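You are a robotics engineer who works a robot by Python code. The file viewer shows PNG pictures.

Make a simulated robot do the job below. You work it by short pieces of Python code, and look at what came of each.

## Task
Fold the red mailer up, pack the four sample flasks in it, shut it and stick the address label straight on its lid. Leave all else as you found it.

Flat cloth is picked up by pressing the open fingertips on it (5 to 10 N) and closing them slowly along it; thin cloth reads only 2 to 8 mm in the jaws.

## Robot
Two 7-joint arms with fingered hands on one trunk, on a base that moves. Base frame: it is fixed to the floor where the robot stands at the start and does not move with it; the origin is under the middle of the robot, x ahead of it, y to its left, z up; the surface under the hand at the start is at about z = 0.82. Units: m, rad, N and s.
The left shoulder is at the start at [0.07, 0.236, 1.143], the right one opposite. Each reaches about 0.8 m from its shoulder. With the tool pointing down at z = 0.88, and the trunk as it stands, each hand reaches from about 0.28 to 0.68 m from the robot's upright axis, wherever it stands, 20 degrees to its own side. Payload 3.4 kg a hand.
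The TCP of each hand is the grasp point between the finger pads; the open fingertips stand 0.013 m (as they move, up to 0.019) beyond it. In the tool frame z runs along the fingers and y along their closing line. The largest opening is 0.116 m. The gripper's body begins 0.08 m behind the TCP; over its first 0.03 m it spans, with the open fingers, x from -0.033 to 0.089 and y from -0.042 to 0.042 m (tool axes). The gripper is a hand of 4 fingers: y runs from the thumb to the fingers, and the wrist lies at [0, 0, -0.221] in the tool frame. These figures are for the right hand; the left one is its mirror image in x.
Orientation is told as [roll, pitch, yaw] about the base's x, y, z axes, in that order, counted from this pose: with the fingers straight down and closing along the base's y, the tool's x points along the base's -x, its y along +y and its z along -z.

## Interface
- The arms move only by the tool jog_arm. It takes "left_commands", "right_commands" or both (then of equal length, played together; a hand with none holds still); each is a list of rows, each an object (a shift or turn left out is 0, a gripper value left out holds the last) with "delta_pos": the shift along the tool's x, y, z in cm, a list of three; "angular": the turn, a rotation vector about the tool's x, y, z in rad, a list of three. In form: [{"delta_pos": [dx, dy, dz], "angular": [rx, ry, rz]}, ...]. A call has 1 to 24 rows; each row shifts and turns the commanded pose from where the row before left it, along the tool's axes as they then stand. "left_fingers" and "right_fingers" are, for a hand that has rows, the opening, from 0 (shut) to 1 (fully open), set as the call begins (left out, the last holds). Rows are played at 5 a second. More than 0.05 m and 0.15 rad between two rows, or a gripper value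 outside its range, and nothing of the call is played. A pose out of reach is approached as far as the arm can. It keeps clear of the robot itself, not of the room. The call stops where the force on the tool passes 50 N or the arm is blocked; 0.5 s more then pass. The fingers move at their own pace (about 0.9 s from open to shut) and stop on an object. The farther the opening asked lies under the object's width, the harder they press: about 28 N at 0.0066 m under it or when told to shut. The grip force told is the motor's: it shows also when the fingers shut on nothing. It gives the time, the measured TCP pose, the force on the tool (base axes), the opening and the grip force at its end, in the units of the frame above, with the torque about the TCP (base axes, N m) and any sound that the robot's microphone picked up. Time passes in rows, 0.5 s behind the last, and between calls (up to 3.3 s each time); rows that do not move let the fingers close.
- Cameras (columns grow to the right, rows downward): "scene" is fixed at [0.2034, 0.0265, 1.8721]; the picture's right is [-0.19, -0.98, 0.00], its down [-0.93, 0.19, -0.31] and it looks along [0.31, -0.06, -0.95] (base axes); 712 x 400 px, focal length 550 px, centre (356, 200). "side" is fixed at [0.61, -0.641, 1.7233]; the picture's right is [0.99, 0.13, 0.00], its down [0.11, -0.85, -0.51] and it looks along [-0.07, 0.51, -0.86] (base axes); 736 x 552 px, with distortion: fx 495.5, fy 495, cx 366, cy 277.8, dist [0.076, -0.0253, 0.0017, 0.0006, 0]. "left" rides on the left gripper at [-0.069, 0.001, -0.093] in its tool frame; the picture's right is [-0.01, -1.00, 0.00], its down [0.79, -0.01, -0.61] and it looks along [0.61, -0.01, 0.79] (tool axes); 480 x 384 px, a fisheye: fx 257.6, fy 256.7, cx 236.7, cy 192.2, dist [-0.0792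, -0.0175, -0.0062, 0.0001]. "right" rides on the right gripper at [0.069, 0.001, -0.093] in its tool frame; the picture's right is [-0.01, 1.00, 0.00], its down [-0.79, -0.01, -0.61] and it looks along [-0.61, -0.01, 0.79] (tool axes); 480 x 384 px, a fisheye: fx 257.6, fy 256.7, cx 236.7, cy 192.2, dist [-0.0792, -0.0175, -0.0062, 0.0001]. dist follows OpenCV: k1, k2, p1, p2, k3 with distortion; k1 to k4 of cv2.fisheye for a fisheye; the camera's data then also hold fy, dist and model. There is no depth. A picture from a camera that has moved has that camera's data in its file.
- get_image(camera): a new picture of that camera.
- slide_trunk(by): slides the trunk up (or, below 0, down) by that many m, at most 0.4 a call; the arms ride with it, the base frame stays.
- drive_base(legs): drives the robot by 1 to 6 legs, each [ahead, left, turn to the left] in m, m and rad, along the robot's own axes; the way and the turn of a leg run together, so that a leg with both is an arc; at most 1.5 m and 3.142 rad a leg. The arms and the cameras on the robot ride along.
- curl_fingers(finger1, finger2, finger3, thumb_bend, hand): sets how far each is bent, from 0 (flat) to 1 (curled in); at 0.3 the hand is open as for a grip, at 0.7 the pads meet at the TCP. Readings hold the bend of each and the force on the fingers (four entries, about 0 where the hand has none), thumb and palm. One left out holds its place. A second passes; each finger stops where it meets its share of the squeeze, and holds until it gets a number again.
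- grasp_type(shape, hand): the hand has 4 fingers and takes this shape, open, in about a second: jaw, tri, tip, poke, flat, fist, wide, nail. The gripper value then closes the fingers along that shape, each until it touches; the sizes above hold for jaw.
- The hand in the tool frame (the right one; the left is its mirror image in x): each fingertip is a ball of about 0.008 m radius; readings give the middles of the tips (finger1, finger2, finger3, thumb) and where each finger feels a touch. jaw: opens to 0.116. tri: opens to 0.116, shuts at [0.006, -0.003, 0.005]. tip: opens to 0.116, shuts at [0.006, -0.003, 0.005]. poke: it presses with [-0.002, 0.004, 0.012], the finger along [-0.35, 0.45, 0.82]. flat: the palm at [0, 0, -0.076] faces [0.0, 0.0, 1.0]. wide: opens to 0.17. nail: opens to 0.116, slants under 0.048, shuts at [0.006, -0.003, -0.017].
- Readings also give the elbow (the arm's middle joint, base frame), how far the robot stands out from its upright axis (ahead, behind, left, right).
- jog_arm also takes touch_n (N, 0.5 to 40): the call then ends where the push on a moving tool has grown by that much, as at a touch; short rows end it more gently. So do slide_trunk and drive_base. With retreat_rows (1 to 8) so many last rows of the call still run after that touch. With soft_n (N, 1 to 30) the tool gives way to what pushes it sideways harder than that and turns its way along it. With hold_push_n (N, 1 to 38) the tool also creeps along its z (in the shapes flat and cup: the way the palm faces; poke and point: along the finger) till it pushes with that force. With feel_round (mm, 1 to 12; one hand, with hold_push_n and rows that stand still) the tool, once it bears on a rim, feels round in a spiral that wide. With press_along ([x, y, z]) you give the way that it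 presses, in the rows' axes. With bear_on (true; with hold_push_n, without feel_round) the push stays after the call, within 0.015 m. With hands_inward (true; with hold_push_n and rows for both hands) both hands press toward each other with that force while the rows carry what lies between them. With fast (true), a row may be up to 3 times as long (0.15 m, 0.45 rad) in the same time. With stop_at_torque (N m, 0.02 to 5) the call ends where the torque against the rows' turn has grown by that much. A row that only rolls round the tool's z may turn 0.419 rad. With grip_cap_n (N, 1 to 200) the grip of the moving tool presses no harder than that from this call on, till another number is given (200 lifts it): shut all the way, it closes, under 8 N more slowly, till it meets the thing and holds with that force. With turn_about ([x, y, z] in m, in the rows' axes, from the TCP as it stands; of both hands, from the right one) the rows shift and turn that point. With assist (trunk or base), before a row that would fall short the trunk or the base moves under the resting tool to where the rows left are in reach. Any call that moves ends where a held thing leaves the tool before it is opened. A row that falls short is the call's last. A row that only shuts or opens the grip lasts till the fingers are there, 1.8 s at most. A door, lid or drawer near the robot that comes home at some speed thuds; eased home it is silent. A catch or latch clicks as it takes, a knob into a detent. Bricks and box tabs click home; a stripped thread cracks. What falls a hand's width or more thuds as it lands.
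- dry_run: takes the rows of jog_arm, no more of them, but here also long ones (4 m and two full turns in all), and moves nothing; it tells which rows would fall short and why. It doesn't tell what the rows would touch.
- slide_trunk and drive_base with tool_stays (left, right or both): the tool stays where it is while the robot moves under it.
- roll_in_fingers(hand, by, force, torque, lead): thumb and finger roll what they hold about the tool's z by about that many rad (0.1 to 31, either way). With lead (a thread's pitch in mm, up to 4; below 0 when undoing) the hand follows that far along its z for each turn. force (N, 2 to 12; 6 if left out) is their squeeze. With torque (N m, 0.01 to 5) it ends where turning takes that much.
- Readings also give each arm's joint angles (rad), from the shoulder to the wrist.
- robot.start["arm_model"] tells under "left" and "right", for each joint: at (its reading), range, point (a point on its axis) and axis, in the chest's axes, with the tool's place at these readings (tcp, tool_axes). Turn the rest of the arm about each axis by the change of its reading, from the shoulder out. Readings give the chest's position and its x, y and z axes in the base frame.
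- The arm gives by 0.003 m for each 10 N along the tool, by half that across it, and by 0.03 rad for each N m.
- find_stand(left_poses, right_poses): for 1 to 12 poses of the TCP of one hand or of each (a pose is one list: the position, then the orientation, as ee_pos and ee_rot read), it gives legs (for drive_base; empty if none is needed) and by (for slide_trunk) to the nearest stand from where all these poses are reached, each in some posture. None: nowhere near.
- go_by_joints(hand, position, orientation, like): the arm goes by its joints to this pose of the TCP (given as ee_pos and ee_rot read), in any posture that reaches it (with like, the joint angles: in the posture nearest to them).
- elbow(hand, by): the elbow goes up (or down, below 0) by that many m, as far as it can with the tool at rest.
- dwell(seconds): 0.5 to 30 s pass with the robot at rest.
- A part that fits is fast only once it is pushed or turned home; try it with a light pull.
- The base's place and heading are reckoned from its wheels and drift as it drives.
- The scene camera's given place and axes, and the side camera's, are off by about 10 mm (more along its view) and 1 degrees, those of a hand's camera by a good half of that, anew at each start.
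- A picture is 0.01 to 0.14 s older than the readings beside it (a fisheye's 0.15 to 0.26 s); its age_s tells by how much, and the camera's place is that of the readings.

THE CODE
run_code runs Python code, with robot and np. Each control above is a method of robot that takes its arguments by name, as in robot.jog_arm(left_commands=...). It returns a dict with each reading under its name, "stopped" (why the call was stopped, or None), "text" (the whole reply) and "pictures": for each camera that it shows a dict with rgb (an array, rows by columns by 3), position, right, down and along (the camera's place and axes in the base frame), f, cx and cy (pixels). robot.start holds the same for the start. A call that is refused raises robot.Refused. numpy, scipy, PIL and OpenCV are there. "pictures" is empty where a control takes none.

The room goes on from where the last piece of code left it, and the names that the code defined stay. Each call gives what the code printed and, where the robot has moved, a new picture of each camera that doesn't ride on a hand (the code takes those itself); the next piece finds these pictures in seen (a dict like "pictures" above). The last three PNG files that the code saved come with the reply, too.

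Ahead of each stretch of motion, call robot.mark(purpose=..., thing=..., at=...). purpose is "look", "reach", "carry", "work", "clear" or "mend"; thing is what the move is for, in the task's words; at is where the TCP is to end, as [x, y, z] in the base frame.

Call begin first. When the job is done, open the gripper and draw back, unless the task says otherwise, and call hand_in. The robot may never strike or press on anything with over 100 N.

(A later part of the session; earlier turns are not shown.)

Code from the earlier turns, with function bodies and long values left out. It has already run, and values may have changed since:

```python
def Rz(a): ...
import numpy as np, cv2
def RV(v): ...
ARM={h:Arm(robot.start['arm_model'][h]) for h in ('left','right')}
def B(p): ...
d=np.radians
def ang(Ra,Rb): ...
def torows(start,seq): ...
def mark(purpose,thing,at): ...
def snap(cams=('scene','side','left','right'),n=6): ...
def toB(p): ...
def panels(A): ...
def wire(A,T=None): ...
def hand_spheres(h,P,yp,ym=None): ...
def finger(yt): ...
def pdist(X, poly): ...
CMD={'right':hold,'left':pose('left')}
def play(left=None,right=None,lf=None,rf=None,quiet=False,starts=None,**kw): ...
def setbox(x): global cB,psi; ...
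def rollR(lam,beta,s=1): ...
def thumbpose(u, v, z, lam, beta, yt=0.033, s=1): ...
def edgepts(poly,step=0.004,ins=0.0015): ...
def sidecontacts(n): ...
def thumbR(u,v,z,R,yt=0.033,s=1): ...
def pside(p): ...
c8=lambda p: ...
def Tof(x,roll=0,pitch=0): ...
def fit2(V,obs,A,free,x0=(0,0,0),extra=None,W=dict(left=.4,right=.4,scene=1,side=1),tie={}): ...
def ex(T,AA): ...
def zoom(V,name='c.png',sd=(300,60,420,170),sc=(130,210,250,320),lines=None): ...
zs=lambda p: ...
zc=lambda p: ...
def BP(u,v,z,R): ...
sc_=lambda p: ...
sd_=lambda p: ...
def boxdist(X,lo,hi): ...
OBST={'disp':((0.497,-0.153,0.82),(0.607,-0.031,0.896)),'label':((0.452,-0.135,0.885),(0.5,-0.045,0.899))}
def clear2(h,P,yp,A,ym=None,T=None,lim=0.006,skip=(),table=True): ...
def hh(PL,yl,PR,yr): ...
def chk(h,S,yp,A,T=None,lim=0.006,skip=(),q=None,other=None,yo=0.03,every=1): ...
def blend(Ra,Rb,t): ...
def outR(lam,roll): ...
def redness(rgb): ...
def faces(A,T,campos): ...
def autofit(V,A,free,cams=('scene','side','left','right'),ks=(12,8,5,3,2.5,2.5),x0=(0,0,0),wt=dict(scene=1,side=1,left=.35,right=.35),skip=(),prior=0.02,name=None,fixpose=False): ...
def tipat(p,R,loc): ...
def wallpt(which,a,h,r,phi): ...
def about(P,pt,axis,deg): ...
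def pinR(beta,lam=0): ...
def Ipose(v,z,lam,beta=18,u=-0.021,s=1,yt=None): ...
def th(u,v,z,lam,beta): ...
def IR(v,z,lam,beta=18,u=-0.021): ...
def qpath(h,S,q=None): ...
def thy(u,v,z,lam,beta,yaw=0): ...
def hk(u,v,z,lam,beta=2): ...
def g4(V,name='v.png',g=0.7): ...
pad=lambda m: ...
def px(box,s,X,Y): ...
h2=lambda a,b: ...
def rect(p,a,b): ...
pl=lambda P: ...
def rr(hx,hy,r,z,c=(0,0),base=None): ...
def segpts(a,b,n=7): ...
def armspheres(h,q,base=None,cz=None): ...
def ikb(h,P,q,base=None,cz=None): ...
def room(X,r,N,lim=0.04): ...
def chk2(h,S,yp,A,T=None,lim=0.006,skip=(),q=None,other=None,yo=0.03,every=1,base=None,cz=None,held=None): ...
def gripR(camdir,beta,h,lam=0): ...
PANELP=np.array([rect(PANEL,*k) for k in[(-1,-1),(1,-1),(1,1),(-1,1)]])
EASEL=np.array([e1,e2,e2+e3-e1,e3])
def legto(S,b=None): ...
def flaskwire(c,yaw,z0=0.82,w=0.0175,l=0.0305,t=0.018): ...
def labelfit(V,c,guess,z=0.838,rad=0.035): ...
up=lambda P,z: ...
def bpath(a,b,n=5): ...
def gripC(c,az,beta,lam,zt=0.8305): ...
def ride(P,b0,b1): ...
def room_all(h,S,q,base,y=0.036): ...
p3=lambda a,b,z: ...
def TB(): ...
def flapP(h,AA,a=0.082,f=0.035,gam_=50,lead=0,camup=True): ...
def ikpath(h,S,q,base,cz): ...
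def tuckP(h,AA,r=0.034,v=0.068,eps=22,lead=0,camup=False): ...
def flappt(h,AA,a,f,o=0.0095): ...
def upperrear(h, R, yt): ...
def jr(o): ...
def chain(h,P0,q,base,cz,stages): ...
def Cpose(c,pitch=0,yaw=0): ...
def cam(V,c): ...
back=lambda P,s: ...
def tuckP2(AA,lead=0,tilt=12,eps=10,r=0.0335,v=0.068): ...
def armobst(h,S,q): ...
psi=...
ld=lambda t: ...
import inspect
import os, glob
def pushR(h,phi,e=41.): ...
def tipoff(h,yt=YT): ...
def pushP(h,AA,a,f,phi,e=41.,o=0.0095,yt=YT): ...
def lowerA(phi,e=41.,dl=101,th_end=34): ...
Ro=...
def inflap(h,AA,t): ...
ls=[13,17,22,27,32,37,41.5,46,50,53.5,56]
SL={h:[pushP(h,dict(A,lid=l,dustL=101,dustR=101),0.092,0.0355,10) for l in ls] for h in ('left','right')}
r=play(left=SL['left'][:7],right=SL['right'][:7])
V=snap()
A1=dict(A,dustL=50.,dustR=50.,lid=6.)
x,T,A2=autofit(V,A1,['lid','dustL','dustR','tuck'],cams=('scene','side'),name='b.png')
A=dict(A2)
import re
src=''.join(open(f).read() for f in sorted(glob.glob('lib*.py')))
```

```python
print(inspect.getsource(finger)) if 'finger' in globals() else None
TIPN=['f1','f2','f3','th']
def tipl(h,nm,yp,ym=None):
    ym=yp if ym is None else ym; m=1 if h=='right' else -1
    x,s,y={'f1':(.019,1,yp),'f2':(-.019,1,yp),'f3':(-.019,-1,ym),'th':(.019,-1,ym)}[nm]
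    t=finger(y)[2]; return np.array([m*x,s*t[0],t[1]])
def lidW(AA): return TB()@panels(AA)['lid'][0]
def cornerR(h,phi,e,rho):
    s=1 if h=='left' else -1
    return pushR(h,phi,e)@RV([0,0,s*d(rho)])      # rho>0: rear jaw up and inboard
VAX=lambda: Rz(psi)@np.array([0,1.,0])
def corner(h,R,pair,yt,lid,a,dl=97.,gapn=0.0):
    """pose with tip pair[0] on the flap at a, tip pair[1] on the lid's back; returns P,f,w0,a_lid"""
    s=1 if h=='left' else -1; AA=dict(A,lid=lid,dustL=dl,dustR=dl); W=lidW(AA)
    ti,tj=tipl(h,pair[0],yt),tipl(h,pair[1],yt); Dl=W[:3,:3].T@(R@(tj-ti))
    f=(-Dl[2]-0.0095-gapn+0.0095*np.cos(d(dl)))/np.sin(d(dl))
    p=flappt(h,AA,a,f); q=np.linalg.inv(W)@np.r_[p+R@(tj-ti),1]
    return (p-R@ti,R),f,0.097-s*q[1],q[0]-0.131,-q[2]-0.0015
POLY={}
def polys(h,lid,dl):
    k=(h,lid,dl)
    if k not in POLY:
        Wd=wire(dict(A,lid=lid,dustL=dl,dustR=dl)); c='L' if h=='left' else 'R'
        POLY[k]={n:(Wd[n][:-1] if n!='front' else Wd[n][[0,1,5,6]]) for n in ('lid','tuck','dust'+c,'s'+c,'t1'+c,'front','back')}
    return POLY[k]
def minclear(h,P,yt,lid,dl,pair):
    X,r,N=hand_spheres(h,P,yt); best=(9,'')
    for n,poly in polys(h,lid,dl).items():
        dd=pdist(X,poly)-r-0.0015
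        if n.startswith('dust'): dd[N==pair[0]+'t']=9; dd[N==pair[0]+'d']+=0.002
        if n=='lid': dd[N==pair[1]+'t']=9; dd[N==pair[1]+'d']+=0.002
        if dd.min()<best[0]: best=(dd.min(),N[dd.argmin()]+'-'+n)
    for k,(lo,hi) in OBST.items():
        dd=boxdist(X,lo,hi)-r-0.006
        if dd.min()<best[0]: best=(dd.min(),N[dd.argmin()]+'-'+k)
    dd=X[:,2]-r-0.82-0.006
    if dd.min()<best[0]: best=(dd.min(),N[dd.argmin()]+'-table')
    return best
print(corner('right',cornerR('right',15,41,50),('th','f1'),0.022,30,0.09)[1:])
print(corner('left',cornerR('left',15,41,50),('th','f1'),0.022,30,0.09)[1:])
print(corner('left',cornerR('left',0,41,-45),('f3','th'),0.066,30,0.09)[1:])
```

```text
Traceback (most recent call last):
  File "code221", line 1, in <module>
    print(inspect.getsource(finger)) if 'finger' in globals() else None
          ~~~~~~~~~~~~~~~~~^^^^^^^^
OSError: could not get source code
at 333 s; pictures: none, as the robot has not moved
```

```python
for y_ in (0.008,0.022,0.0305,0.045,0.066,0.093): print(y_,np.round(finger(y_),4).tolist())
TIPN=['f1','f2','f3','th']
def tipl(h,nm,yp,ym=None):
    ym=yp if ym is None else ym; m=1 if h=='right' else -1
    x,s,y={'f1':(.019,1,yp),'f2':(-.019,1,yp),'f3':(-.019,-1,ym),'th':(.019,-1,ym)}[nm]
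    t=finger(y)[2]; return np.array([m*x,s*t[0],t[1]])
def lidW(AA): return TB()@panels(AA)['lid'][0]
def cornerR(h,phi,e,rho):
    s=1 if h=='left' else -1
    return pushR(h,phi,e)@RV([0,0,s*d(rho)])      # rho>0: rear jaw up and inboard
VAX=lambda: Rz(psi)@np.array([0,1.,0])
def corner(h,R,pair,yt,lid,a,dl=97.,gapn=0.0):
    """pose with tip pair[0] on the flap at a, tip pair[1] on the lid's back; returns P,f,w0,a_lid"""
    s=1 if h=='left' else -1; AA=dict(A,lid=lid,dustL=dl,dustR=dl); W=lidW(AA)
    ti,tj=tipl(h,pair[0],yt),tipl(h,pair[1],yt); Dl=W[:3,:3].T@(R@(tj-ti))
    f=(-Dl[2]-0.0095-gapn+0.0095*np.cos(d(dl)))/np.sin(d(dl))
    p=flappt(h,AA,a,f); q=np.linalg.inv(W)@np.r_[p+R@(tj-ti),1]
    return (p-R@ti,R),f,0.097-s*q[1],q[0]-0.131,-q[2]-0.0015
POLY={}
def polys(h,lid,dl):
    k=(h,lid,dl)
    if k not in POLY:
        Wd=wire(dict(A,lid=lid,dustL=dl,dustR=dl)); c='L' if h=='left' else 'R'
        POLY[k]={n:(Wd[n][:-1] if n!='front' else Wd[n][[0,1,5,6]]) for n in ('lid','tuck','dust'+c,'s'+c,'t1'+c,'front','back')}
    return POLY[k]
def minclear(h,P,yt,lid,dl,pair):
    X,r,N=hand_spheres(h,P,yt); best=(9,'')
    for n,poly in polys(h,lid,dl).items():
        dd=pdist(X,poly)-r-0.0015
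        if n.startswith('dust'): dd[N==pair[0]+'t']=9; dd[N==pair[0]+'d']+=0.002
        if n=='lid': dd[N==pair[1]+'t']=9; dd[N==pair[1]+'d']+=0.002
        if dd.min()<best[0]: best=(dd.min(),N[dd.argmin()]+'-'+n)
    for k,(lo,hi) in OBST.items():
        dd=boxdist(X,lo,hi)-r-0.006
        if dd.min()<best[0]: best=(dd.min(),N[dd.argmin()]+'-'+k)
    dd=X[:,2]-r-0.82-0.006
    if dd.min()<best[0]: best=(dd.min(),N[dd.argmin()]+'-table')
    return best
print(corner('right',cornerR('right',15,41,50),('th','f1'),0.022,30,0.09)[1:])
print(corner('left',cornerR('left',15,41,50),('th','f1'),0.022,30,0.09)[1:])
print(corner('left',cornerR('left',0,41,-45),('f3','th'),0.066,30,0.09)[1:])
print(np.round(panels(A)['dustL'][0],4)); print(np.round(panels(dict(A,dustL=90))['dustL'][0],4)); print(np.round(panels(A)['lid'][0],4))
```

```text
0.008 [[0.025, -0.076], [0.0369, -0.0352], [0.008, 0.005]]
0.022 [[0.025, -0.076], [0.0453, -0.0387], [0.022, 0.005]]
0.0305 [[0.025, -0.076], [0.049, -0.0409], [0.0305, 0.005]]
0.045 [[0.025, -0.076], [0.0505, -0.042], [0.045, 0.005]]
0.066 [[0.025, -0.076], [0.0505, -0.042], [0.066, 0.005]]
0.093 [[0.025, -0.076], [0.0565, -0.0463], [0.093, -0.0118]]
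(np.float64(0.0309448728104533), np.float64(0.00838156412100012), np.float64(0.09522031402627046), np.float64(0.009499999999999788))
(np.float64(0.0309448728104533), np.float64(0.008381564121000093), np.float64(0.09522031402627057), np.float64(0.009499999999999788))
(np.float64(0.02295101086149199), np.float64(0.010996180137380185), np.float64(0.09389383585366007), np.float64(0.0094999999999999))
[[-0.1426 -0.7781 -0.6117  0.1598]
 [ 0.      0.618  -0.7862  0.0359]
 [ 0.9898 -0.1121 -0.0881 -0.0564]
 [ 0.      0.      0.      1.    ]]
[[-0.1426 -0.9898 -0.      0.1812]
 [ 0.      0.     -1.      0.0955]
 [ 0.9898 -0.1426 -0.     -0.0533]
 [ 0.      0.      0.      1.    ]]
[[-0.1426  0.     -0.9898  0.0838]
 [ 0.      1.      0.      0.    ]
 [ 0.9898  0.     -0.1426 -0.0674]
 [ 0.      0.      0.      1.    ]]
at 333 s; pictures: none, as the robot has not moved
```

```python
import itertools, time
t0=time.time(); LIDS=(10,25,40,52,62); RES={}
def Rco(R0,kap,lid): return RV(-VAX()*d(kap*(lid-36)))@R0
WL={l:lidW(dict(A,lid=l))[:3,:3] for l in LIDS}
for h in ('left','right'):
    s=1 if h=='left' else -1; out=[]; n=0
    TL={(nm,yt):tipl(h,nm,yt) for nm in TIPN for yt in (0.02,0.024,0.028,0.045,0.066)}
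    for phi in (-30,-15,0,15,30,45):
      for e in (25,35,45,55):
        for rho in range(-180,180,15):
          R0=cornerR(h,phi,e,rho)
          for kap in (0,0.6):
            M=[WL[l].T@Rco(R0,kap,l) for l in LIDS]
            for pair in (('th','f1'),('f1','th'),('f3','f2'),('f2','f3'),('f3','th'),('th','f3'),('f1','f2'),('f2','f1')):
              for yt in ((0.02,0.024,0.028) if set(pair) in ({'th','f1'},{'f3','f2'}) else (0.045,0.066)):
                D=TL[pair[1],yt]-TL[pair[0],yt]; Dl=np.array([m@D for m in M]); f=-Dl[:,2]-0.0107; w0=-s*Dl[:,1]-0.0094+0.122*f
                if f.min()<0.018 or f.max()>0.040 or w0.min()<0.011 or Dl[:,0].max()>0.025 or Dl[:,0].min()<-0.035: continue
                n+=1; c=(9,'')
                for l in LIDS[::-1]:
                    P=corner(h,Rco(R0,kap,l),pair,yt,l,0.092)[0]; c=min(c,minclear(h,P,yt,l,97.,pair))
                    if c[0]<0.002: break
                if c[0]>=0.002: out.append((phi,e,rho,kap,pair,yt,c,f.min(),f.max(),w0.min(),Dl[0,0],Dl[-1,0],ang(R0,CMD[h][1])))
    RES[h]=out; print(h,n,len(out),time.time()-t0)
    for o in sorted(out,key=lambda o:o[-1])[:25]:
        print(o[:6],'clr %.0f %s f %.0f-%.0f w0 %.0f da %.0f %.0f rot %.2f'%(1000*o[6][0],o[6][1],*[1000*v for v in o[7:12]],o[12]))
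```

```text
left 652 154 12.07272481918335
(0, 35, -30, 0.6, ('f3', 'th'), 0.045) clr 2 thd-dustL f 18-22 w0 12 da 16 5 rot 0.45
(0, 35, -30, 0.6, ('f3', 'th'), 0.066) clr 5 thd-dustL f 18-22 w0 12 da 16 5 rot 0.45
(30, 55, -15, 0.6, ('f3', 'th'), 0.066) clr 4 thd-dustL f 20-21 w0 14 da 9 -3 rot 0.62
(-15, 35, -45, 0.6, ('f3', 'th'), 0.045) clr 4 f2t-sL f 19-20 w0 15 da 10 -1 rot 0.62
(-15, 35, -45, 0.6, ('f3', 'th'), 0.066) clr 7 thd-dustL f 19-20 w0 15 da 10 -1 rot 0.62
(-15, 35, -45, 0.6, ('f2', 'f1'), 0.066) clr 5 f1d-dustL f 19-20 w0 15 da 10 -1 rot 0.62
(15, 55, -30, 0.6, ('f3', 'th'), 0.045) clr 4 thd-lid f 20-21 w0 14 da 6 -6 rot 0.64
(15, 55, -30, 0.6, ('f3', 'th'), 0.066) clr 5 thd-dustL f 20-21 w0 14 da 6 -6 rot 0.64
(0, 45, 30, 0.6, ('th', 'f1'), 0.024) clr 4 f2t-lid f 30-34 w0 11 da -3 -19 rot 0.66
(45, 55, 0, 0.6, ('f3', 'th'), 0.066) clr 4 thd-dustL f 19-20 w0 15 da 10 -1 rot 0.66
(0, 45, -45, 0, ('f3', 'th'), 0.066) clr 4 thd-dustL f 19-22 w0 12 da 14 -15 rot 0.68
(0, 45, -45, 0.6, ('f3', 'th'), 0.045) clr 4 thd-dustL f 22-22 w0 12 da 5 -7 rot 0.68
(0, 45, -45, 0.6, ('f3', 'th'), 0.066) clr 5 thd-dustL f 22-22 w0 12 da 5 -7 rot 0.68
(0, 45, -45, 0.6, ('f2', 'f1'), 0.066) clr 3 f1d-dustL f 22-22 w0 12 da 5 -7 rot 0.68
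(-15, 55, 15, 0.6, ('th', 'f1'), 0.024) clr 3 f2t-lid f 23-30 w0 15 da -12 -26 rot 0.70
(0, 55, 30, 0, ('th', 'f1'), 0.024) clr 5 f2t-dustL f 21-33 w0 13 da 6 -30 rot 0.70
(0, 55, 30, 0.6, ('th', 'f1'), 0.024) clr 6 f2t-lid f 28-33 w0 14 da -6 -21 rot 0.70
(-15, 25, -45, 0.6, ('f3', 'th'), 0.066) clr 5 tht-dustL f 21-23 w0 11 da 12 -0 rot 0.71
(-15, 25, -45, 0.6, ('f2', 'f1'), 0.045) clr 5 f1d-dustL f 21-23 w0 11 da 12 -0 rot 0.71
(-15, 25, -45, 0.6, ('f2', 'f1'), 0.066) clr 3 f1d-dustL f 21-23 w0 11 da 12 -0 rot 0.71
(0, 55, -45, 0.6, ('f3', 'th'), 0.045) clr 5 thd-lid f 19-20 w0 15 da 2 -9 rot 0.71
(0, 55, -45, 0.6, ('f3', 'th'), 0.066) clr 7 thd-dustL f 19-20 w0 15 da 2 -9 rot 0.71
(0, 55, -45, 0.6, ('f2', 'f1'), 0.066) clr 4 f1d-lid f 19-20 w0 15 da 2 -9 rot 0.71
(15, 55, 45, 0, ('th', 'f1'), 0.024) clr 6 f1t-dustL f 25-34 w0 12 da 12 -26 rot 0.76
(15, 55, 45, 0.6, ('th', 'f1'), 0.024) clr 4 tht-t1L f 31-34 w0 12 da -0 -16 rot 0.76
right 652 147 25.310529708862305
(0, 35, -30, 0.6, ('f3', 'th'), 0.045) clr 2 thd-dustR f 18-22 w0 12 da 16 5 rot 0.45
(0, 35, -30, 0.6, ('f3', 'th'), 0.066) clr 5 thd-dustR f 18-22 w0 12 da 16 5 rot 0.45
(30, 55, -15, 0.6, ('f3', 'th'), 0.066) clr 4 thd-dustR f 20-21 w0 14 da 9 -3 rot 0.62
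(-15, 35, -45, 0.6, ('f3', 'th'), 0.045) clr 4 f2t-sR f 19-20 w0 15 da 10 -1 rot 0.62
(-15, 35, -45, 0.6, ('f3', 'th'), 0.066) clr 7 thd-dustR f 19-20 w0 15 da 10 -1 rot 0.62
(-15, 35, -45, 0.6, ('f2', 'f1'), 0.066) clr 5 f1d-dustR f 19-20 w0 15 da 10 -1 rot 0.62
(15, 55, -30, 0.6, ('f3', 'th'), 0.045) clr 4 thd-lid f 20-21 w0 14 da 6 -6 rot 0.64
(15, 55, -30, 0.6, ('f3', 'th'), 0.066) clr 5 thd-dustR f 20-21 w0 14 da 6 -6 rot 0.64
(45, 55, 0, 0.6, ('f3', 'th'), 0.066) clr 4 thd-dustR f 19-20 w0 15 da 10 -1 rot 0.65
(0, 45, 30, 0.6, ('th', 'f1'), 0.024) clr 4 f2t-lid f 30-34 w0 11 da -3 -19 rot 0.66
(0, 45, -45, 0, ('f3', 'th'), 0.066) clr 2 f2p-disp f 19-22 w0 12 da 14 -15 rot 0.68
(0, 45, -45, 0.6, ('f3', 'th'), 0.045) clr 4 thd-dustR f 22-22 w0 12 da 5 -7 rot 0.68
(0, 45, -45, 0.6, ('f3', 'th'), 0.066) clr 5 thd-dustR f 22-22 w0 12 da 5 -7 rot 0.68
(0, 45, -45, 0.6, ('f2', 'f1'), 0.066) clr 3 f1d-dustR f 22-22 w0 12 da 5 -7 rot 0.68
(-15, 55, 15, 0.6, ('th', 'f1'), 0.024) clr 3 f2t-lid f 23-30 w0 15 da -12 -26 rot 0.70
(0, 55, -45, 0.6, ('f3', 'th'), 0.045) clr 5 thd-lid f 19-20 w0 15 da 2 -9 rot 0.70
(0, 55, -45, 0.6, ('f3', 'th'), 0.066) clr 7 thd-dustR f 19-20 w0 15 da 2 -9 rot 0.70
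(0, 55, -45, 0.6, ('f2', 'f1'), 0.066) clr 4 f1d-lid f 19-20 w0 15 da 2 -9 rot 0.70
(-15, 25, -45, 0.6, ('f2', 'f1'), 0.045) clr 5 f1d-dustR f 21-23 w0 11 da 12 -0 rot 0.71
(-15, 25, -45, 0.6, ('f2', 'f1'), 0.066) clr 3 f1d-dustR f 21-23 w0 11 da 12 -0 rot 0.71
(0, 55, 30, 0, ('th', 'f1'), 0.024) clr 5 f2t-lid f 21-33 w0 13 da 6 -30 rot 0.71
(0, 55, 30, 0.6, ('th', 'f1'), 0.024) clr 6 f2t-lid f 28-33 w0 14 da -6 -21 rot 0.71
(15, 55, 45, 0, ('th', 'f1'), 0.024) clr 6 f1t-dustR f 25-34 w0 12 da 12 -26 rot 0.76
(15, 55, 45, 0.6, ('th', 'f1'), 0.024) clr 4 tht-t1R f 31-34 w0 12 da -0 -16 rot 0.76
(-15, 45, -60, 0.6, ('f3', 'th'), 0.045) clr 7 thd-dustR f 18-21 w0 14 da -0 -11 rot 0.81
at 333 s; pictures: none, as the robot has not moved
```

```python
def jm(h,q):
    rg=np.array([j['range'] for j in robot.start['arm_model'][h]['joints']]) if 'joints' in robot.start['arm_model'][h] else None
    return rg
print(type(robot.start['arm_model']['left']), list(robot.start['arm_model']['left'].keys()) if isinstance(robot.start['arm_model']['left'],dict) else len(robot.start['arm_model']['left']))
print([k for k in ARM['left'].__dict__])
def ikchain(h,S,q=None,base=None,cz=None):
    qs=[];es=[];rm=9
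    for P in S:
        q,e,el,wr=ikb(h,P,q,base,cz); qs.append(q.copy()); es.append(e)
        X,r_,N=armspheres(h,q,base,cz)
        rm=min(rm,(0.69-X[:,1]-r_).min(),(boxdist(X,(0.17,0.645,1.0),(0.33,0.7,1.04))-r_).min(),(pdist(X,PANELP)-r_).min(),(pdist(X,EASEL)-r_).min())
    return np.array(qs),max(es),rm
for h in ('left','right'):
    L=[o for o in RES[h] if o[12]<1.3 and o[9]>=0.0135 and o[6][0]>0.0035]
    print(h,len(L))
    for o in sorted(L,key=lambda o:-o[7]):
        phi,e,rho,kap,pair,yt=o[:6]; R0=cornerR(h,phi,e,rho)
        S=[corner(h,Rco(R0,kap,l),pair,yt,l,0.092)[0] for l in LIDS]
        S=[blend(CMD[h],S[0],k) for k in (0.33,0.66)]+S
        qs,em,rm=ikchain(h,S)
        if em<0.002: print(o[:6],'clr %.0f %s f %.0f-%.0f w0 %.0f da %.0f %.0f rot %.2f'%(1000*o[6][0],o[6][1],*[1000*v for v in o[7:12]],o[12]),'room %.0f'%(1000*rm),'j5',qs[2:,4].min().round(2),'j6',qs[2:,5].min().round(2),'j7',qs[2:,6].min().round(2),qs[2:,6].max().round(2))
```

```text
<class 'dict'> ['at', 'range', 'point', 'axis', 'slides', 'tcp', 'tool_axes']
['q0', 'lim', 'pt', 'ax', 'tcp', 'R']
left 40
Traceback (most recent call last):
  File "code224", line 19, in <module>
    S=[blend(CMD[h],S[0],k) for k in (0.33,0.66)]+S
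       ~~~~~^^^^^^^^^^^^^^^
ValueError: setting an array element with a sequence. The requested array has an inhomogeneous shape after 3 dimensions. The detected shape was (2, 2, 3) + inhomogeneous part.
at 333 s; pictures: none, as the robot has not moved
```

```python
print(ARM['left'].lim.round(2).tolist(), ARM['right'].lim.round(2).tolist())
def mix(P,Q,k): return (P[0]+(Q[0]-P[0])*k, RV(Ro.from_matrix(Q[1]@P[1].T).as_rotvec()*k)@P[1])
for h in ('left','right'):
    L=[o for o in RES[h] if o[12]<1.3 and o[9]>=0.0135 and o[6][0]>0.0035]
    print(h,len(L))
    for o in sorted(L,key=lambda o:-o[7]):
        phi,e,rho,kap,pair,yt=o[:6]; R0=cornerR(h,phi,e,rho)
        S=[corner(h,Rco(R0,kap,l),pair,yt,l,0.092)[0] for l in LIDS]
        S=[mix(CMD[h],S[0],k) for k in (0.33,0.66)]+S
        qs,em,rm=ikchain(h,S)
        if em<0.002: print(o[:6],'clr %.0f %s f %.0f-%.0f w0 %.0f da %.0f %.0f rot %.2f'%(1000*o[6][0],o[6][1],*[1000*v for v in o[7:12]],o[12]),'room %.0f'%(1000*rm),'j5',qs[2:,4].min().round(2),'j6',qs[2:,5].min().round(2),'j7',qs[2:,6].min().round(2),qs[2:,6].max().round(2))
```

```text
[[-1.15, 2.97], [-0.4, 2.57], [-2.57, 2.57], [0.03, 2.51], [-2.86, 2.86], [-2.01, 2.01], [-3.0, 3.0]] [[-1.15, 2.97], [-0.4, 2.57], [-2.57, 2.57], [0.03, 2.51], [-2.86, 2.86], [-2.01, 2.01], [-3.0, 3.0]]
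left 40
(15, 55, -30, 0.6, ('f3', 'th'), 0.045) clr 4 thd-lid f 20-21 w0 14 da 6 -6 rot 0.64 room 30 j5 -1.46 j6 0.77 j7 -1.85 -1.82
(15, 55, -30, 0.6, ('f3', 'th'), 0.066) clr 5 thd-dustL f 20-21 w0 14 da 6 -6 rot 0.64 room 30 j5 -1.4 j6 0.79 j7 -1.93 -1.89
(30, 55, -15, 0.6, ('f3', 'th'), 0.066) clr 4 thd-dustL f 20-21 w0 14 da 9 -3 rot 0.62 room 26 j5 -1.66 j6 0.67 j7 -1.84 -1.72
(0, 55, -45, 0.6, ('f3', 'th'), 0.045) clr 5 thd-lid f 19-20 w0 15 da 2 -9 rot 0.71 room 31 j5 -1.3 j6 0.94 j7 -1.92 -1.89
(0, 55, -45, 0.6, ('f3', 'th'), 0.066) clr 7 thd-dustL f 19-20 w0 15 da 2 -9 rot 0.71 room 31 j5 -1.27 j6 0.96 j7 -2.0 -1.96
(0, 55, -45, 0.6, ('f2', 'f1'), 0.066) clr 4 f1d-lid f 19-20 w0 15 da 2 -9 rot 0.71 room 32 j5 -1.53 j6 0.88 j7 -1.56 -1.5
(-15, 35, -45, 0.6, ('f3', 'th'), 0.045) clr 4 f2t-sL f 19-20 w0 15 da 10 -1 rot 0.62 room 29 j5 -0.85 j6 1.18 j7 -2.56 -2.36
(-15, 35, -45, 0.6, ('f2', 'f1'), 0.066) clr 5 f1d-dustL f 19-20 w0 15 da 10 -1 rot 0.62 room 26 j5 -0.87 j6 1.01 j7 -2.36 -1.99
(45, 55, 0, 0.6, ('f3', 'th'), 0.066) clr 4 thd-dustL f 19-20 w0 15 da 10 -1 rot 0.66 room 22 j5 -2.03 j6 0.66 j7 -1.74 -1.42
(-30, 25, -60, 0.6, ('f2', 'f1'), 0.045) clr 8 f3t-tuck f 19-19 w0 16 da 5 -6 rot 0.91 room 33 j5 -0.61 j6 1.35 j7 -2.45 -2.14
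(-30, 25, -60, 0.6, ('f2', 'f1'), 0.066) clr 7 f1d-dustL f 19-19 w0 16 da 5 -6 rot 0.91 room 33 j5 -0.71 j6 1.38 j7 -2.34 -2.01
(-15, 45, -60, 0.6, ('f3', 'th'), 0.045) clr 7 thd-dustL f 18-21 w0 14 da -0 -11 rot 0.81 room 31 j5 -1.02 j6 1.12 j7 -2.14 -2.02
(-15, 45, -60, 0.6, ('f3', 'th'), 0.066) clr 7 thd-dustL f 18-21 w0 14 da -0 -11 rot 0.81 room 30 j5 -1.0 j6 1.15 j7 -2.2 -2.1
(-15, 45, -60, 0.6, ('f2', 'f1'), 0.066) clr 6 f1d-lid f 18-21 w0 14 da -0 -11 rot 0.81 room 34 j5 -1.12 j6 1.01 j7 -1.81 -1.67
right 40
(0, 55, 30, 0.6, ('th', 'f1'), 0.024) clr 6 f2t-lid f 28-33 w0 14 da -6 -21 rot 0.71 room 167 j5 -1.69 j6 0.92 j7 -2.89 -2.71
(30, 55, 75, 0.6, ('th', 'f1'), 0.024) clr 6 tht-t1R f 28-29 w0 21 da 11 -3 rot 1.10 room 167 j5 -2.28 j6 0.9 j7 -2.97 -2.55
(45, 55, 90, 0.6, ('th', 'f1'), 0.024) clr 6 f1d-lid f 26-28 w0 22 da 13 -1 rot 1.19 room 167 j5 -2.53 j6 1.03 j7 -2.86 -2.36
(45, 45, 90, 0.6, ('th', 'f1'), 0.024) clr 4 f1d-tuck f 26-30 w0 18 da 20 6 rot 1.22 room 167 j5 -2.8 j6 0.87 j7 -2.8 -2.3
(30, 55, 75, 0.6, ('th', 'f1'), 0.02) clr 8 f1d-lid f 21-23 w0 15 da 9 -3 rot 1.10 room 167 j5 -2.26 j6 0.9 j7 -2.98 -2.56
(15, 55, -30, 0.6, ('f3', 'th'), 0.045) clr 4 thd-lid f 20-21 w0 14 da 6 -6 rot 0.64 room 167 j5 -1.86 j6 0.82 j7 -1.61 -1.31
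(15, 55, -30, 0.6, ('f3', 'th'), 0.066) clr 5 thd-dustR f 20-21 w0 14 da 6 -6 rot 0.64 room 151 j5 -1.79 j6 0.81 j7 -1.68 -1.41
(45, 55, 90, 0.6, ('th', 'f1'), 0.02) clr 6 f1d-lid f 20-22 w0 16 da 10 -1 rot 1.19 room 167 j5 -2.51 j6 1.03 j7 -2.87 -2.37
(30, 55, -15, 0.6, ('f3', 'th'), 0.066) clr 4 thd-dustR f 20-21 w0 14 da 9 -3 rot 0.62 room 167 j5 -2.1 j6 0.81 j7 -1.58 -1.18
(0, 55, -45, 0.6, ('f3', 'th'), 0.045) clr 5 thd-lid f 19-20 w0 15 da 2 -9 rot 0.70 room 142 j5 -1.6 j6 0.9 j7 -1.71 -1.49
(0, 55, -45, 0.6, ('f3', 'th'), 0.066) clr 7 thd-dustR f 19-20 w0 15 da 2 -9 rot 0.70 room 121 j5 -1.55 j6 0.91 j7 -1.78 -1.58
(0, 55, -45, 0.6, ('f2', 'f1'), 0.066) clr 4 f1d-lid f 19-20 w0 15 da 2 -9 rot 0.70 room 167 j5 -1.85 j6 0.93 j7 -1.36 -1.02
(-15, 35, -45, 0.6, ('f3', 'th'), 0.045) clr 4 f2t-sR f 19-20 w0 15 da 10 -1 rot 0.62 room 68 j5 -1.07 j6 1.02 j7 -2.27 -2.16
(-15, 35, -45, 0.6, ('f2', 'f1'), 0.066) clr 5 f1d-dustR f 19-20 w0 15 da 10 -1 rot 0.62 room 167 j5 -1.21 j6 0.87 j7 -1.92 -1.8
(45, 55, 0, 0.6, ('f3', 'th'), 0.066) clr 4 thd-dustR f 19-20 w0 15 da 10 -1 rot 0.65 room 167 j5 -2.38 j6 0.92 j7 -1.46 -0.96
(-30, 25, -60, 0.6, ('f2', 'f1'), 0.045) clr 8 f3t-tuck f 19-19 w0 16 da 5 -6 rot 0.91 room 89 j5 -0.89 j6 1.22 j7 -2.12 -1.95
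(-30, 25, -60, 0.6, ('f2', 'f1'), 0.066) clr 7 f1d-dustR f 19-19 w0 16 da 5 -6 rot 0.91 room 104 j5 -0.9 j6 1.2 j7 -2.07 -1.88
(-15, 45, -60, 0.6, ('f3', 'th'), 0.045) clr 7 thd-dustR f 18-21 w0 14 da -0 -11 rot 0.81 room 91 j5 -1.24 j6 1.0 j7 -1.85 -1.8
(-15, 45, -60, 0.6, ('f3', 'th'), 0.066) clr 7 thd-dustR f 18-21 w0 14 da -0 -11 rot 0.81 room 72 j5 -1.21 j6 1.02 j7 -1.95 -1.87
(-15, 45, -60, 0.6, ('f2', 'f1'), 0.066) clr 6 f1d-lid f 18-21 w0 14 da -0 -11 rot 0.81 room 167 j5 -1.41 j6 0.93 j7 -1.49 -1.39
at 333 s; pictures: none, as the robot has not moved
```

```python
PAIR=('f3','th'); YC=0.060; KAP=0.65; DL=101.
RC={h:cornerR(h,0,53,-42) for h in ('left','right')}
for h in ('left',):
    for l in (8,20,35,50,60,63):
        P,f,w0,al,n_=corner(h,Rco(RC[h],KAP,l),PAIR,YC,l,0.092,dl=DL); print(l,'f %.1f w0 %.1f al %.1f'%(1000*f,1000*w0,1000*al),minclear(h,P,YC,l,DL,PAIR),toB(P[0]).round(3))
def cpush(h,dl,f,lid,o=0.0095,a=0.092):
    R=Rco(RC[h],KAP,lid); return (flappt(h,dict(A,lid=lid,dustL=dl,dustR=dl),a,f,o)-R@tipl(h,PAIR[0],YC),R)
from scipy.interpolate import CubicSpline
def smooth(wps,n,ts=None,ease=True):
    ts=np.linspace(0,1,len(wps)) if ts is None else np.array(ts,float)
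    cs=CubicSpline(ts,np.array([w[0] for w in wps]),bc_type='natural')
    rv=CubicSpline(ts,np.array([Ro.from_matrix(w[1]@wps[0][1].T).as_rotvec() for w in wps]),bc_type='natural')
    k=np.arange(1,n+1)/n
    if ease: k=0.5*k+0.5*(0.5-0.5*np.cos(np.pi*k))
    return [(cs(t),RV(rv(t))@wps[0][1]) for t in k]
SA2={}
for h in ('left','right'):
    s=1 if h=='left' else -1; Pp=cpush(h,51,0.027,8,o=0.016); print(h,toB(CMD[h][0]).round(3),toB(Pp[0]).round(3))
    w1=(B([-0.045,s*0.160,0.122]),mix(CMD[h],Pp,0.2)[1]); w2=(B([0.025,s*0.195,0.140]),mix(CMD[h],Pp,0.65)[1]); w3=(B(toB(Pp[0])+[0.0,s*0.022,0.004]),mix(CMD[h],Pp,0.95)[1])
    SA2[h]=smooth([CMD[h],w1,w2,w3,Pp],11,[0,0.25,0.56,0.85,1])
    chk2(h,SA2[h],[0.045,0.055]+[YC]*9,A,lim=0.014)
```

```text
8 f 19.4 w0 16.9 al 95.8 (np.float64(0.007051676300456035), 'thd-lid') [0.083 0.126 0.121]
20 f 19.6 w0 17.0 al 93.6 (np.float64(0.007531315524369175), 'thd-lid') [0.069 0.126 0.12 ]
35 f 19.6 w0 17.0 al 90.8 (np.float64(0.00808653437119433), 'thd-lid') [0.053 0.126 0.113]
50 f 19.4 w0 16.9 al 88.0 (np.float64(0.008572942997359034), 'f3d-dustL') [0.041 0.126 0.103]
60 f 19.1 w0 16.9 al 86.1 (np.float64(0.008515212515142203), 'f3d-dustL') [0.035 0.126 0.094]
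63 f 18.9 w0 16.8 al 85.6 (np.float64(0.00849888213658855), 'f3d-dustL') [0.033 0.127 0.092]
left [-0.055  0.111  0.095] [0.093 0.15  0.123]
0 [0.515 0.289 0.925] e0 j [ 2.04 -0.97  0.89 -2.66] el [0.23 0.6  1.13] | f1d-dustL:11 |  elb-WALL:21 elb-LEVER:29
1 [0.516 0.303 0.933] e0 j [ 2.01 -0.95  0.95 -2.63] el [0.22 0.6  1.13] | f1d-dustL:5 f1t-dustL:1 |  elb-WALL:20 elb-LEVER:32
2 [0.521 0.321 0.942] e0 j [ 1.95 -0.93  1.05 -2.57] el [0.23 0.6  1.13] | f1t-dustL:12 |  elb-WALL:20 elb-LEVER:33
3 [0.536 0.339 0.952] e0 j [ 1.83 -0.94  1.19 -2.47] el [0.24 0.6  1.13] |  |  elb-WALL:24 elb-LEVER:34
4 [0.561 0.354 0.96 ] e0 j [ 1.64 -0.96  1.35 -2.35] el [0.27 0.58 1.13] |  |  elb-WALL:36 elb-LEVER:36
5 [0.593 0.362 0.963] e0 j [ 1.38 -0.98  1.51 -2.25] el [0.31 0.56 1.12] |  |  
6 [0.627 0.359 0.96 ] e0 j [ 1.09 -1.01  1.63 -2.2 ] el [0.36 0.53 1.12] |  |  
7 [0.652 0.349 0.954] e0 j [ 0.8  -1.02  1.71 -2.2 ] el [0.39 0.49 1.13] |  |  
8 [0.664 0.337 0.949] e0 j [ 0.62 -1.03  1.76 -2.21] el [0.41 0.46 1.13] |  |  
9 [0.664 0.326 0.947] e0 j [ 0.61 -1.03  1.76 -2.18] el [0.41 0.45 1.13] |  |  
10 [0.662 0.318 0.946] e0 j [ 0.65 -1.03  1.74 -2.15] el [0.41 0.45 1.12] | tht-lid:11 f3t-dustL:7 tht-dustL:11 |  
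right [-0.056 -0.109  0.095] [ 0.093 -0.15   0.123]
0 [0.517 0.045 0.925] e0 j [ 2.11 -1.43  0.79 -2.1 ] el [ 0.31 -0.36  1.09] | f1d-dustR:12 |  
1 [0.519 0.029 0.933] e0 j [ 2.1  -1.36  0.84 -2.11] el [ 0.31 -0.37  1.09] | f1d-dustR:5 f1t-dustR:2 |  
2 [0.525 0.011 0.942] e0 j [ 2.06 -1.28  0.92 -2.1 ] el [ 0.3  -0.37  1.1 ] | f1t-dustR:11 |  
3 [ 0.54  -0.007  0.952] e0 j [ 1.95 -1.2   1.05 -2.06] el [ 0.31 -0.37  1.1 ] |  |  
4 [ 0.566 -0.022  0.96 ] e0 j [ 1.77 -1.14  1.2  -2.  ] el [ 0.33 -0.35  1.11] |  |  
5 [ 0.598 -0.028  0.963] e0 j [ 1.52 -1.1   1.34 -1.95] el [ 0.36 -0.33  1.11] |  |  
6 [ 0.631 -0.024  0.96 ] e0 j [ 1.23 -1.08  1.46 -1.93] el [ 0.39 -0.29  1.11] |  |  
7 [ 0.656 -0.014  0.954] e0 j [ 0.96 -1.08  1.55 -1.95] el [ 0.42 -0.25  1.12] |  |  
8 [ 0.668 -0.002  0.949] e0 j [ 0.78 -1.07  1.59 -1.96] el [ 0.43 -0.22  1.12] |  |  
9 [0.668 0.009 0.947] e0 j [ 0.73 -1.07  1.6  -1.94] el [ 0.43 -0.21  1.12] | f3t-dustR:14 |  
10 [0.666 0.017 0.946] e0 j [ 0.74 -1.07  1.59 -1.92] el [ 0.43 -0.2   1.12] | tht-lid:11 f3t-dustR:6 tht-dustR:11 |
at 333 s; pictures: none, as the robot has not moved
```

```python
RC={h:cornerR(h,2,49,-41) for h in ('left','right')}; YC=0.056
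for h in ('right',):
    for l in (8,20,35,50,60,63):
        P,f,w0,al,n_=corner(h,Rco(RC[h],KAP,l),PAIR,YC,l,0.092,dl=DL); print(l,'f %.1f w0 %.1f al %.1f'%(1000*f,1000*w0,1000*al),minclear(h,P,YC,l,DL,PAIR),toB(P[0]).round(3))
for h in ('left','right'):
    s=1 if h=='left' else -1; Pp=cpush(h,51,0.028,8,o=0.016); print(h,toB(CMD[h][0]).round(3),toB(Pp[0]).round(3))
    print('start, opened:',clear2(h,CMD[h],YC,A,lim=0.02))
    w1=(B([-0.062,s*0.160,0.118]),mix(CMD[h],Pp,0.2)[1]); w2=(B([0.015,s*0.196,0.138]),mix(CMD[h],Pp,0.65)[1]); w3=(B(toB(Pp[0])+[-0.004,s*0.022,0.004]),mix(CMD[h],Pp,0.95)[1])
    SA2[h]=smooth([CMD[h],w1,w2,w3,Pp],11,[0,0.25,0.56,0.85,1])
    chk2(h,SA2[h],YC,A,lim=0.014)
rows={h+'_commands':torows(CMD[h],SA2[h]) for h in ('left','right')}
print(robot.dry_run(**rows)['text'])
print(max(np.linalg.norm(r_['delta_pos']) for r_ in rows['left_commands']))
```

```text
8 f 20.4 w0 15.3 al 97.3 (np.float64(0.005699382092022363), 'thd-dustR') [ 0.079 -0.125  0.123]
20 f 20.8 w0 15.4 al 95.0 (np.float64(0.00617953769825165), 'thd-dustR') [ 0.065 -0.124  0.121]
35 f 20.9 w0 15.4 al 92.1 (np.float64(0.006728797670982913), 'thd-dustR') [ 0.049 -0.124  0.113]
50 f 20.8 w0 15.4 al 89.2 (np.float64(0.007217993417019439), 'thd-dustR') [ 0.037 -0.124  0.102]
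60 f 20.5 w0 15.4 al 87.3 (np.float64(0.007509142135708687), 'thd-dustR') [ 0.031 -0.124  0.093]
63 f 20.4 w0 15.3 al 86.7 (np.float64(0.007590874440107583), 'thd-dustR') [ 0.029 -0.125  0.09 ]
left [-0.055  0.111  0.095] [0.089 0.149 0.125]
start, opened: f1d-dustL:8 f1p-dustL:10 f1t-dustL:19 f2t-sL:16 f2t-t1L:16
0 [0.51  0.288 0.923] e0 j [ 2.06 -0.97  0.87 -2.66] el [0.22 0.6  1.13] | f1d-dustL:10 f1t-dustL:13 |  elb-WALL:20 elb-LEVER:30
1 [0.505 0.303 0.93 ] e0 j [ 2.05 -0.94  0.93 -2.64] el [0.21 0.6  1.13] | f1t-dustL:11 |  elb-WALL:17 elb-LEVER:34
2 [0.505 0.321 0.939] e0 j [ 2.01 -0.92  1.02 -2.6 ] el [0.21 0.6  1.14] |  |  elb-WALL:17 elb-LEVER:36
3 [0.519 0.339 0.948] e0 j [ 1.9  -0.91  1.15 -2.5 ] el [0.22 0.6  1.13] |  |  elb-WALL:20 elb-LEVER:35
4 [0.547 0.355 0.957] e0 j [ 1.7  -0.92  1.31 -2.37] el [0.26 0.59 1.13] |  |  elb-WALL:29 elb-LEVER:34
5 [0.583 0.363 0.961] e0 j [ 1.44 -0.94  1.47 -2.25] el [0.3  0.57 1.12] |  |  
6 [0.618 0.359 0.959] e0 j [ 1.17 -0.96  1.58 -2.19] el [0.34 0.54 1.12] |  |  
7 [0.644 0.348 0.955] e0 j [ 0.92 -0.97  1.66 -2.17] el [0.38 0.51 1.12] |  |  
8 [0.656 0.336 0.951] e0 j [ 0.78 -0.98  1.69 -2.15] el [0.39 0.48 1.12] |  |  
9 [0.659 0.325 0.949] e0 j [ 0.75 -0.98  1.69 -2.13] el [0.4  0.47 1.12] | f3t-dustL:13 |  
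10 [0.659 0.317 0.948] e0 j [ 0.76 -0.98  1.68 -2.1 ] el [0.4  0.47 1.12] | tht-lid:12 f3t-dustL:7 tht-dustL:12 |  
right [-0.056 -0.109  0.095] [ 0.089 -0.149  0.125]
start, opened: f1d-dustR:10 f1p-dustR:11 f2t-sR:14 f2t-t1R:14 f2t-t2R:20
0 [0.512 0.045 0.923] e0 j [ 2.13 -1.44  0.78 -2.09] el [ 0.31 -0.37  1.09] | f1d-dustR:11 |  
1 [0.508 0.029 0.93 ] e0 j [ 2.14 -1.37  0.82 -2.09] el [ 0.3  -0.37  1.09] | f1t-dustR:12 |  
2 [0.509 0.011 0.939] e0 j [ 2.12 -1.29  0.88 -2.09] el [ 0.29 -0.38  1.1 ] |  |  
3 [ 0.523 -0.008  0.948] e0 j [ 2.03 -1.2   0.99 -2.06] el [ 0.3  -0.38  1.1 ] |  f2t-DISP:15 |  
4 [ 0.552 -0.023  0.957] e0 j [ 1.85 -1.13  1.14 -2.  ] el [ 0.32 -0.36  1.11] |  |  
5 [ 0.588 -0.029  0.961] e0 j [ 1.59 -1.08  1.29 -1.95] el [ 0.35 -0.34  1.11] |  |  
6 [ 0.623 -0.025  0.959] e0 j [ 1.32 -1.06  1.4  -1.91] el [ 0.38 -0.3   1.11] |  |  
7 [ 0.648 -0.013  0.955] e0 j [ 1.08 -1.04  1.48 -1.91] el [ 0.4  -0.27  1.11] |  |  
8 [ 0.66  -0.001  0.951] e0 j [ 0.93 -1.04  1.51 -1.91] el [ 0.42 -0.24  1.11] |  |  
9 [0.663 0.01  0.949] e0 j [ 0.88 -1.04  1.52 -1.89] el [ 0.42 -0.23  1.11] | f3t-dustR:13 |  
10 [0.662 0.018 0.948] e0 j [ 0.87 -1.04  1.51 -1.87] el [ 0.42 -0.23  1.11] | tht-lid:12 f3t-dustR:6 tht-dustR:12 |  
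every row is in reach
left fingertips at the last pose, as now bent (base frame): [[0.688, 0.32, 0.93], [0.659, 0.341, 0.92], [0.624, 0.308, 0.958], [0.655, 0.288, 0.97]]
right fingertips at the last pose, as now bent (base frame): [[0.692, 0.017, 0.93], [0.663, -0.006, 0.92], [0.628, 0.026, 0.958], [0.656, 0.048, 0.968]]
3.7240849694925062
at 333 s; pictures: scene, side
```

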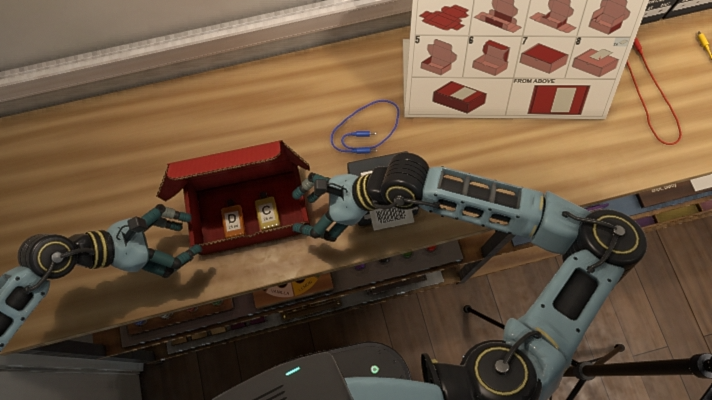

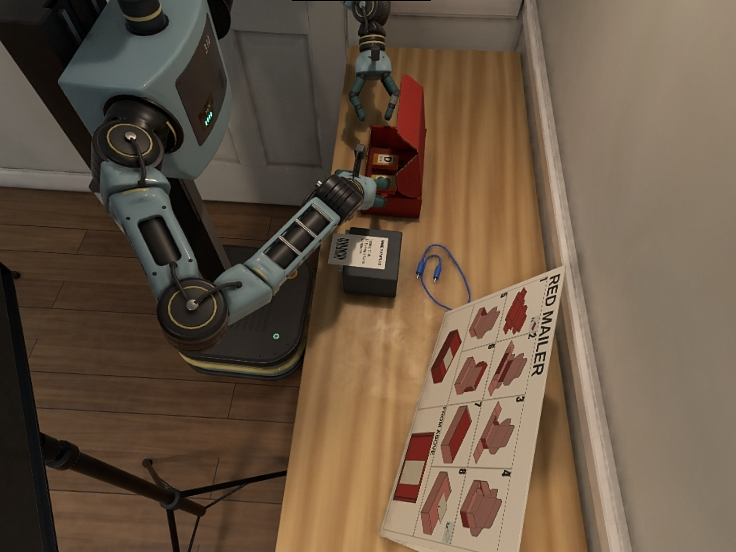

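```python
for h in ('left','right'):
    s=1 if h=='left' else -1; Pp=cpush(h,51,0.028,8,o=0.016)
    w1=(B([-0.062,s*0.160,0.123]),mix(CMD[h],Pp,0.2)[1]); w2=(B([0.015,s*0.196,0.143]),mix(CMD[h],Pp,0.65)[1]); w3=(B(toB(Pp[0])+[-0.004,s*0.022,0.005]),mix(CMD[h],Pp,0.95)[1])
    SA2[h]=smooth([CMD[h],w1,w2,w3,Pp],12,[0,0.25,0.56,0.85,1])
    print([clear2(h,P,YC,A,lim=0.010) for P in SA2[h]])
mark('mend','dust flaps and lid of the mailer',SA2['right'][-1][0])
r=play(left=SA2['left'],right=SA2['right'],lf=0.096/0.17,rf=0.096/0.116)
V=snap(); g4(V)
x,T,A2=autofit(V,A,['lid','dustL','dustR','tuck'],cams=('scene','side','left','right'),name='b.png')
```

```text
['f1d-dustL:9', '', '', '', '', '', '', '', '', '', '', 'f3t-dustL:7']
['', '', '', '', '', '', '', '', '', '', '', 'f3t-dustR:6']
12 rows
t 336.7 stopped None base [0.0986, 0.0973, -0.003] chest [0.1012, 0.0959, 1.1421]
  left pos [0.6575, 0.3176, 0.9487] rot [-0.723, -0.267, -0.588] F [0.5, 0.0, 0.5] M [-0.01, -0.05, -0.01] gap 0.0958 gf 0.1 ff [0.0, 0.0, 0.1, 0.1, 0.0, 0.0]
     q [1.419, 0.677, -1.36, 0.846, -0.977, 1.674, -2.065] elbow [0.392, 0.4816, 1.1128]
  right pos [0.6626, 0.0177, 0.9481] rot [-0.722, 0.266, -2.527] F [0.0, -0.4, 1.1] M [0.02, -0.01, -0.02] gap 0.0955 gf 0.0 ff [0.0, 0.0, 0.1, 0.1, 0.0, 0.0]
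     q [1.386, 0.457, -1.3, 0.941, -1.065, 1.515, -1.833] elbow [0.4212, -0.2342, 1.1026]
  > left joints allow a turn about the tool's z of: [0.873, -5.236]
  > right joints allow a turn about the tool's z of: [5.061, -1.222]
pose [-0.0009  0.0006 -0.0071] {'lid': 8.4, 'dustL': 52.6, 'dustR': 48.8, 'tuck': 44.0} n 1193 med 0.36
at 337 s; pictures: scene, side, v.png, b.png, h_b.png
```

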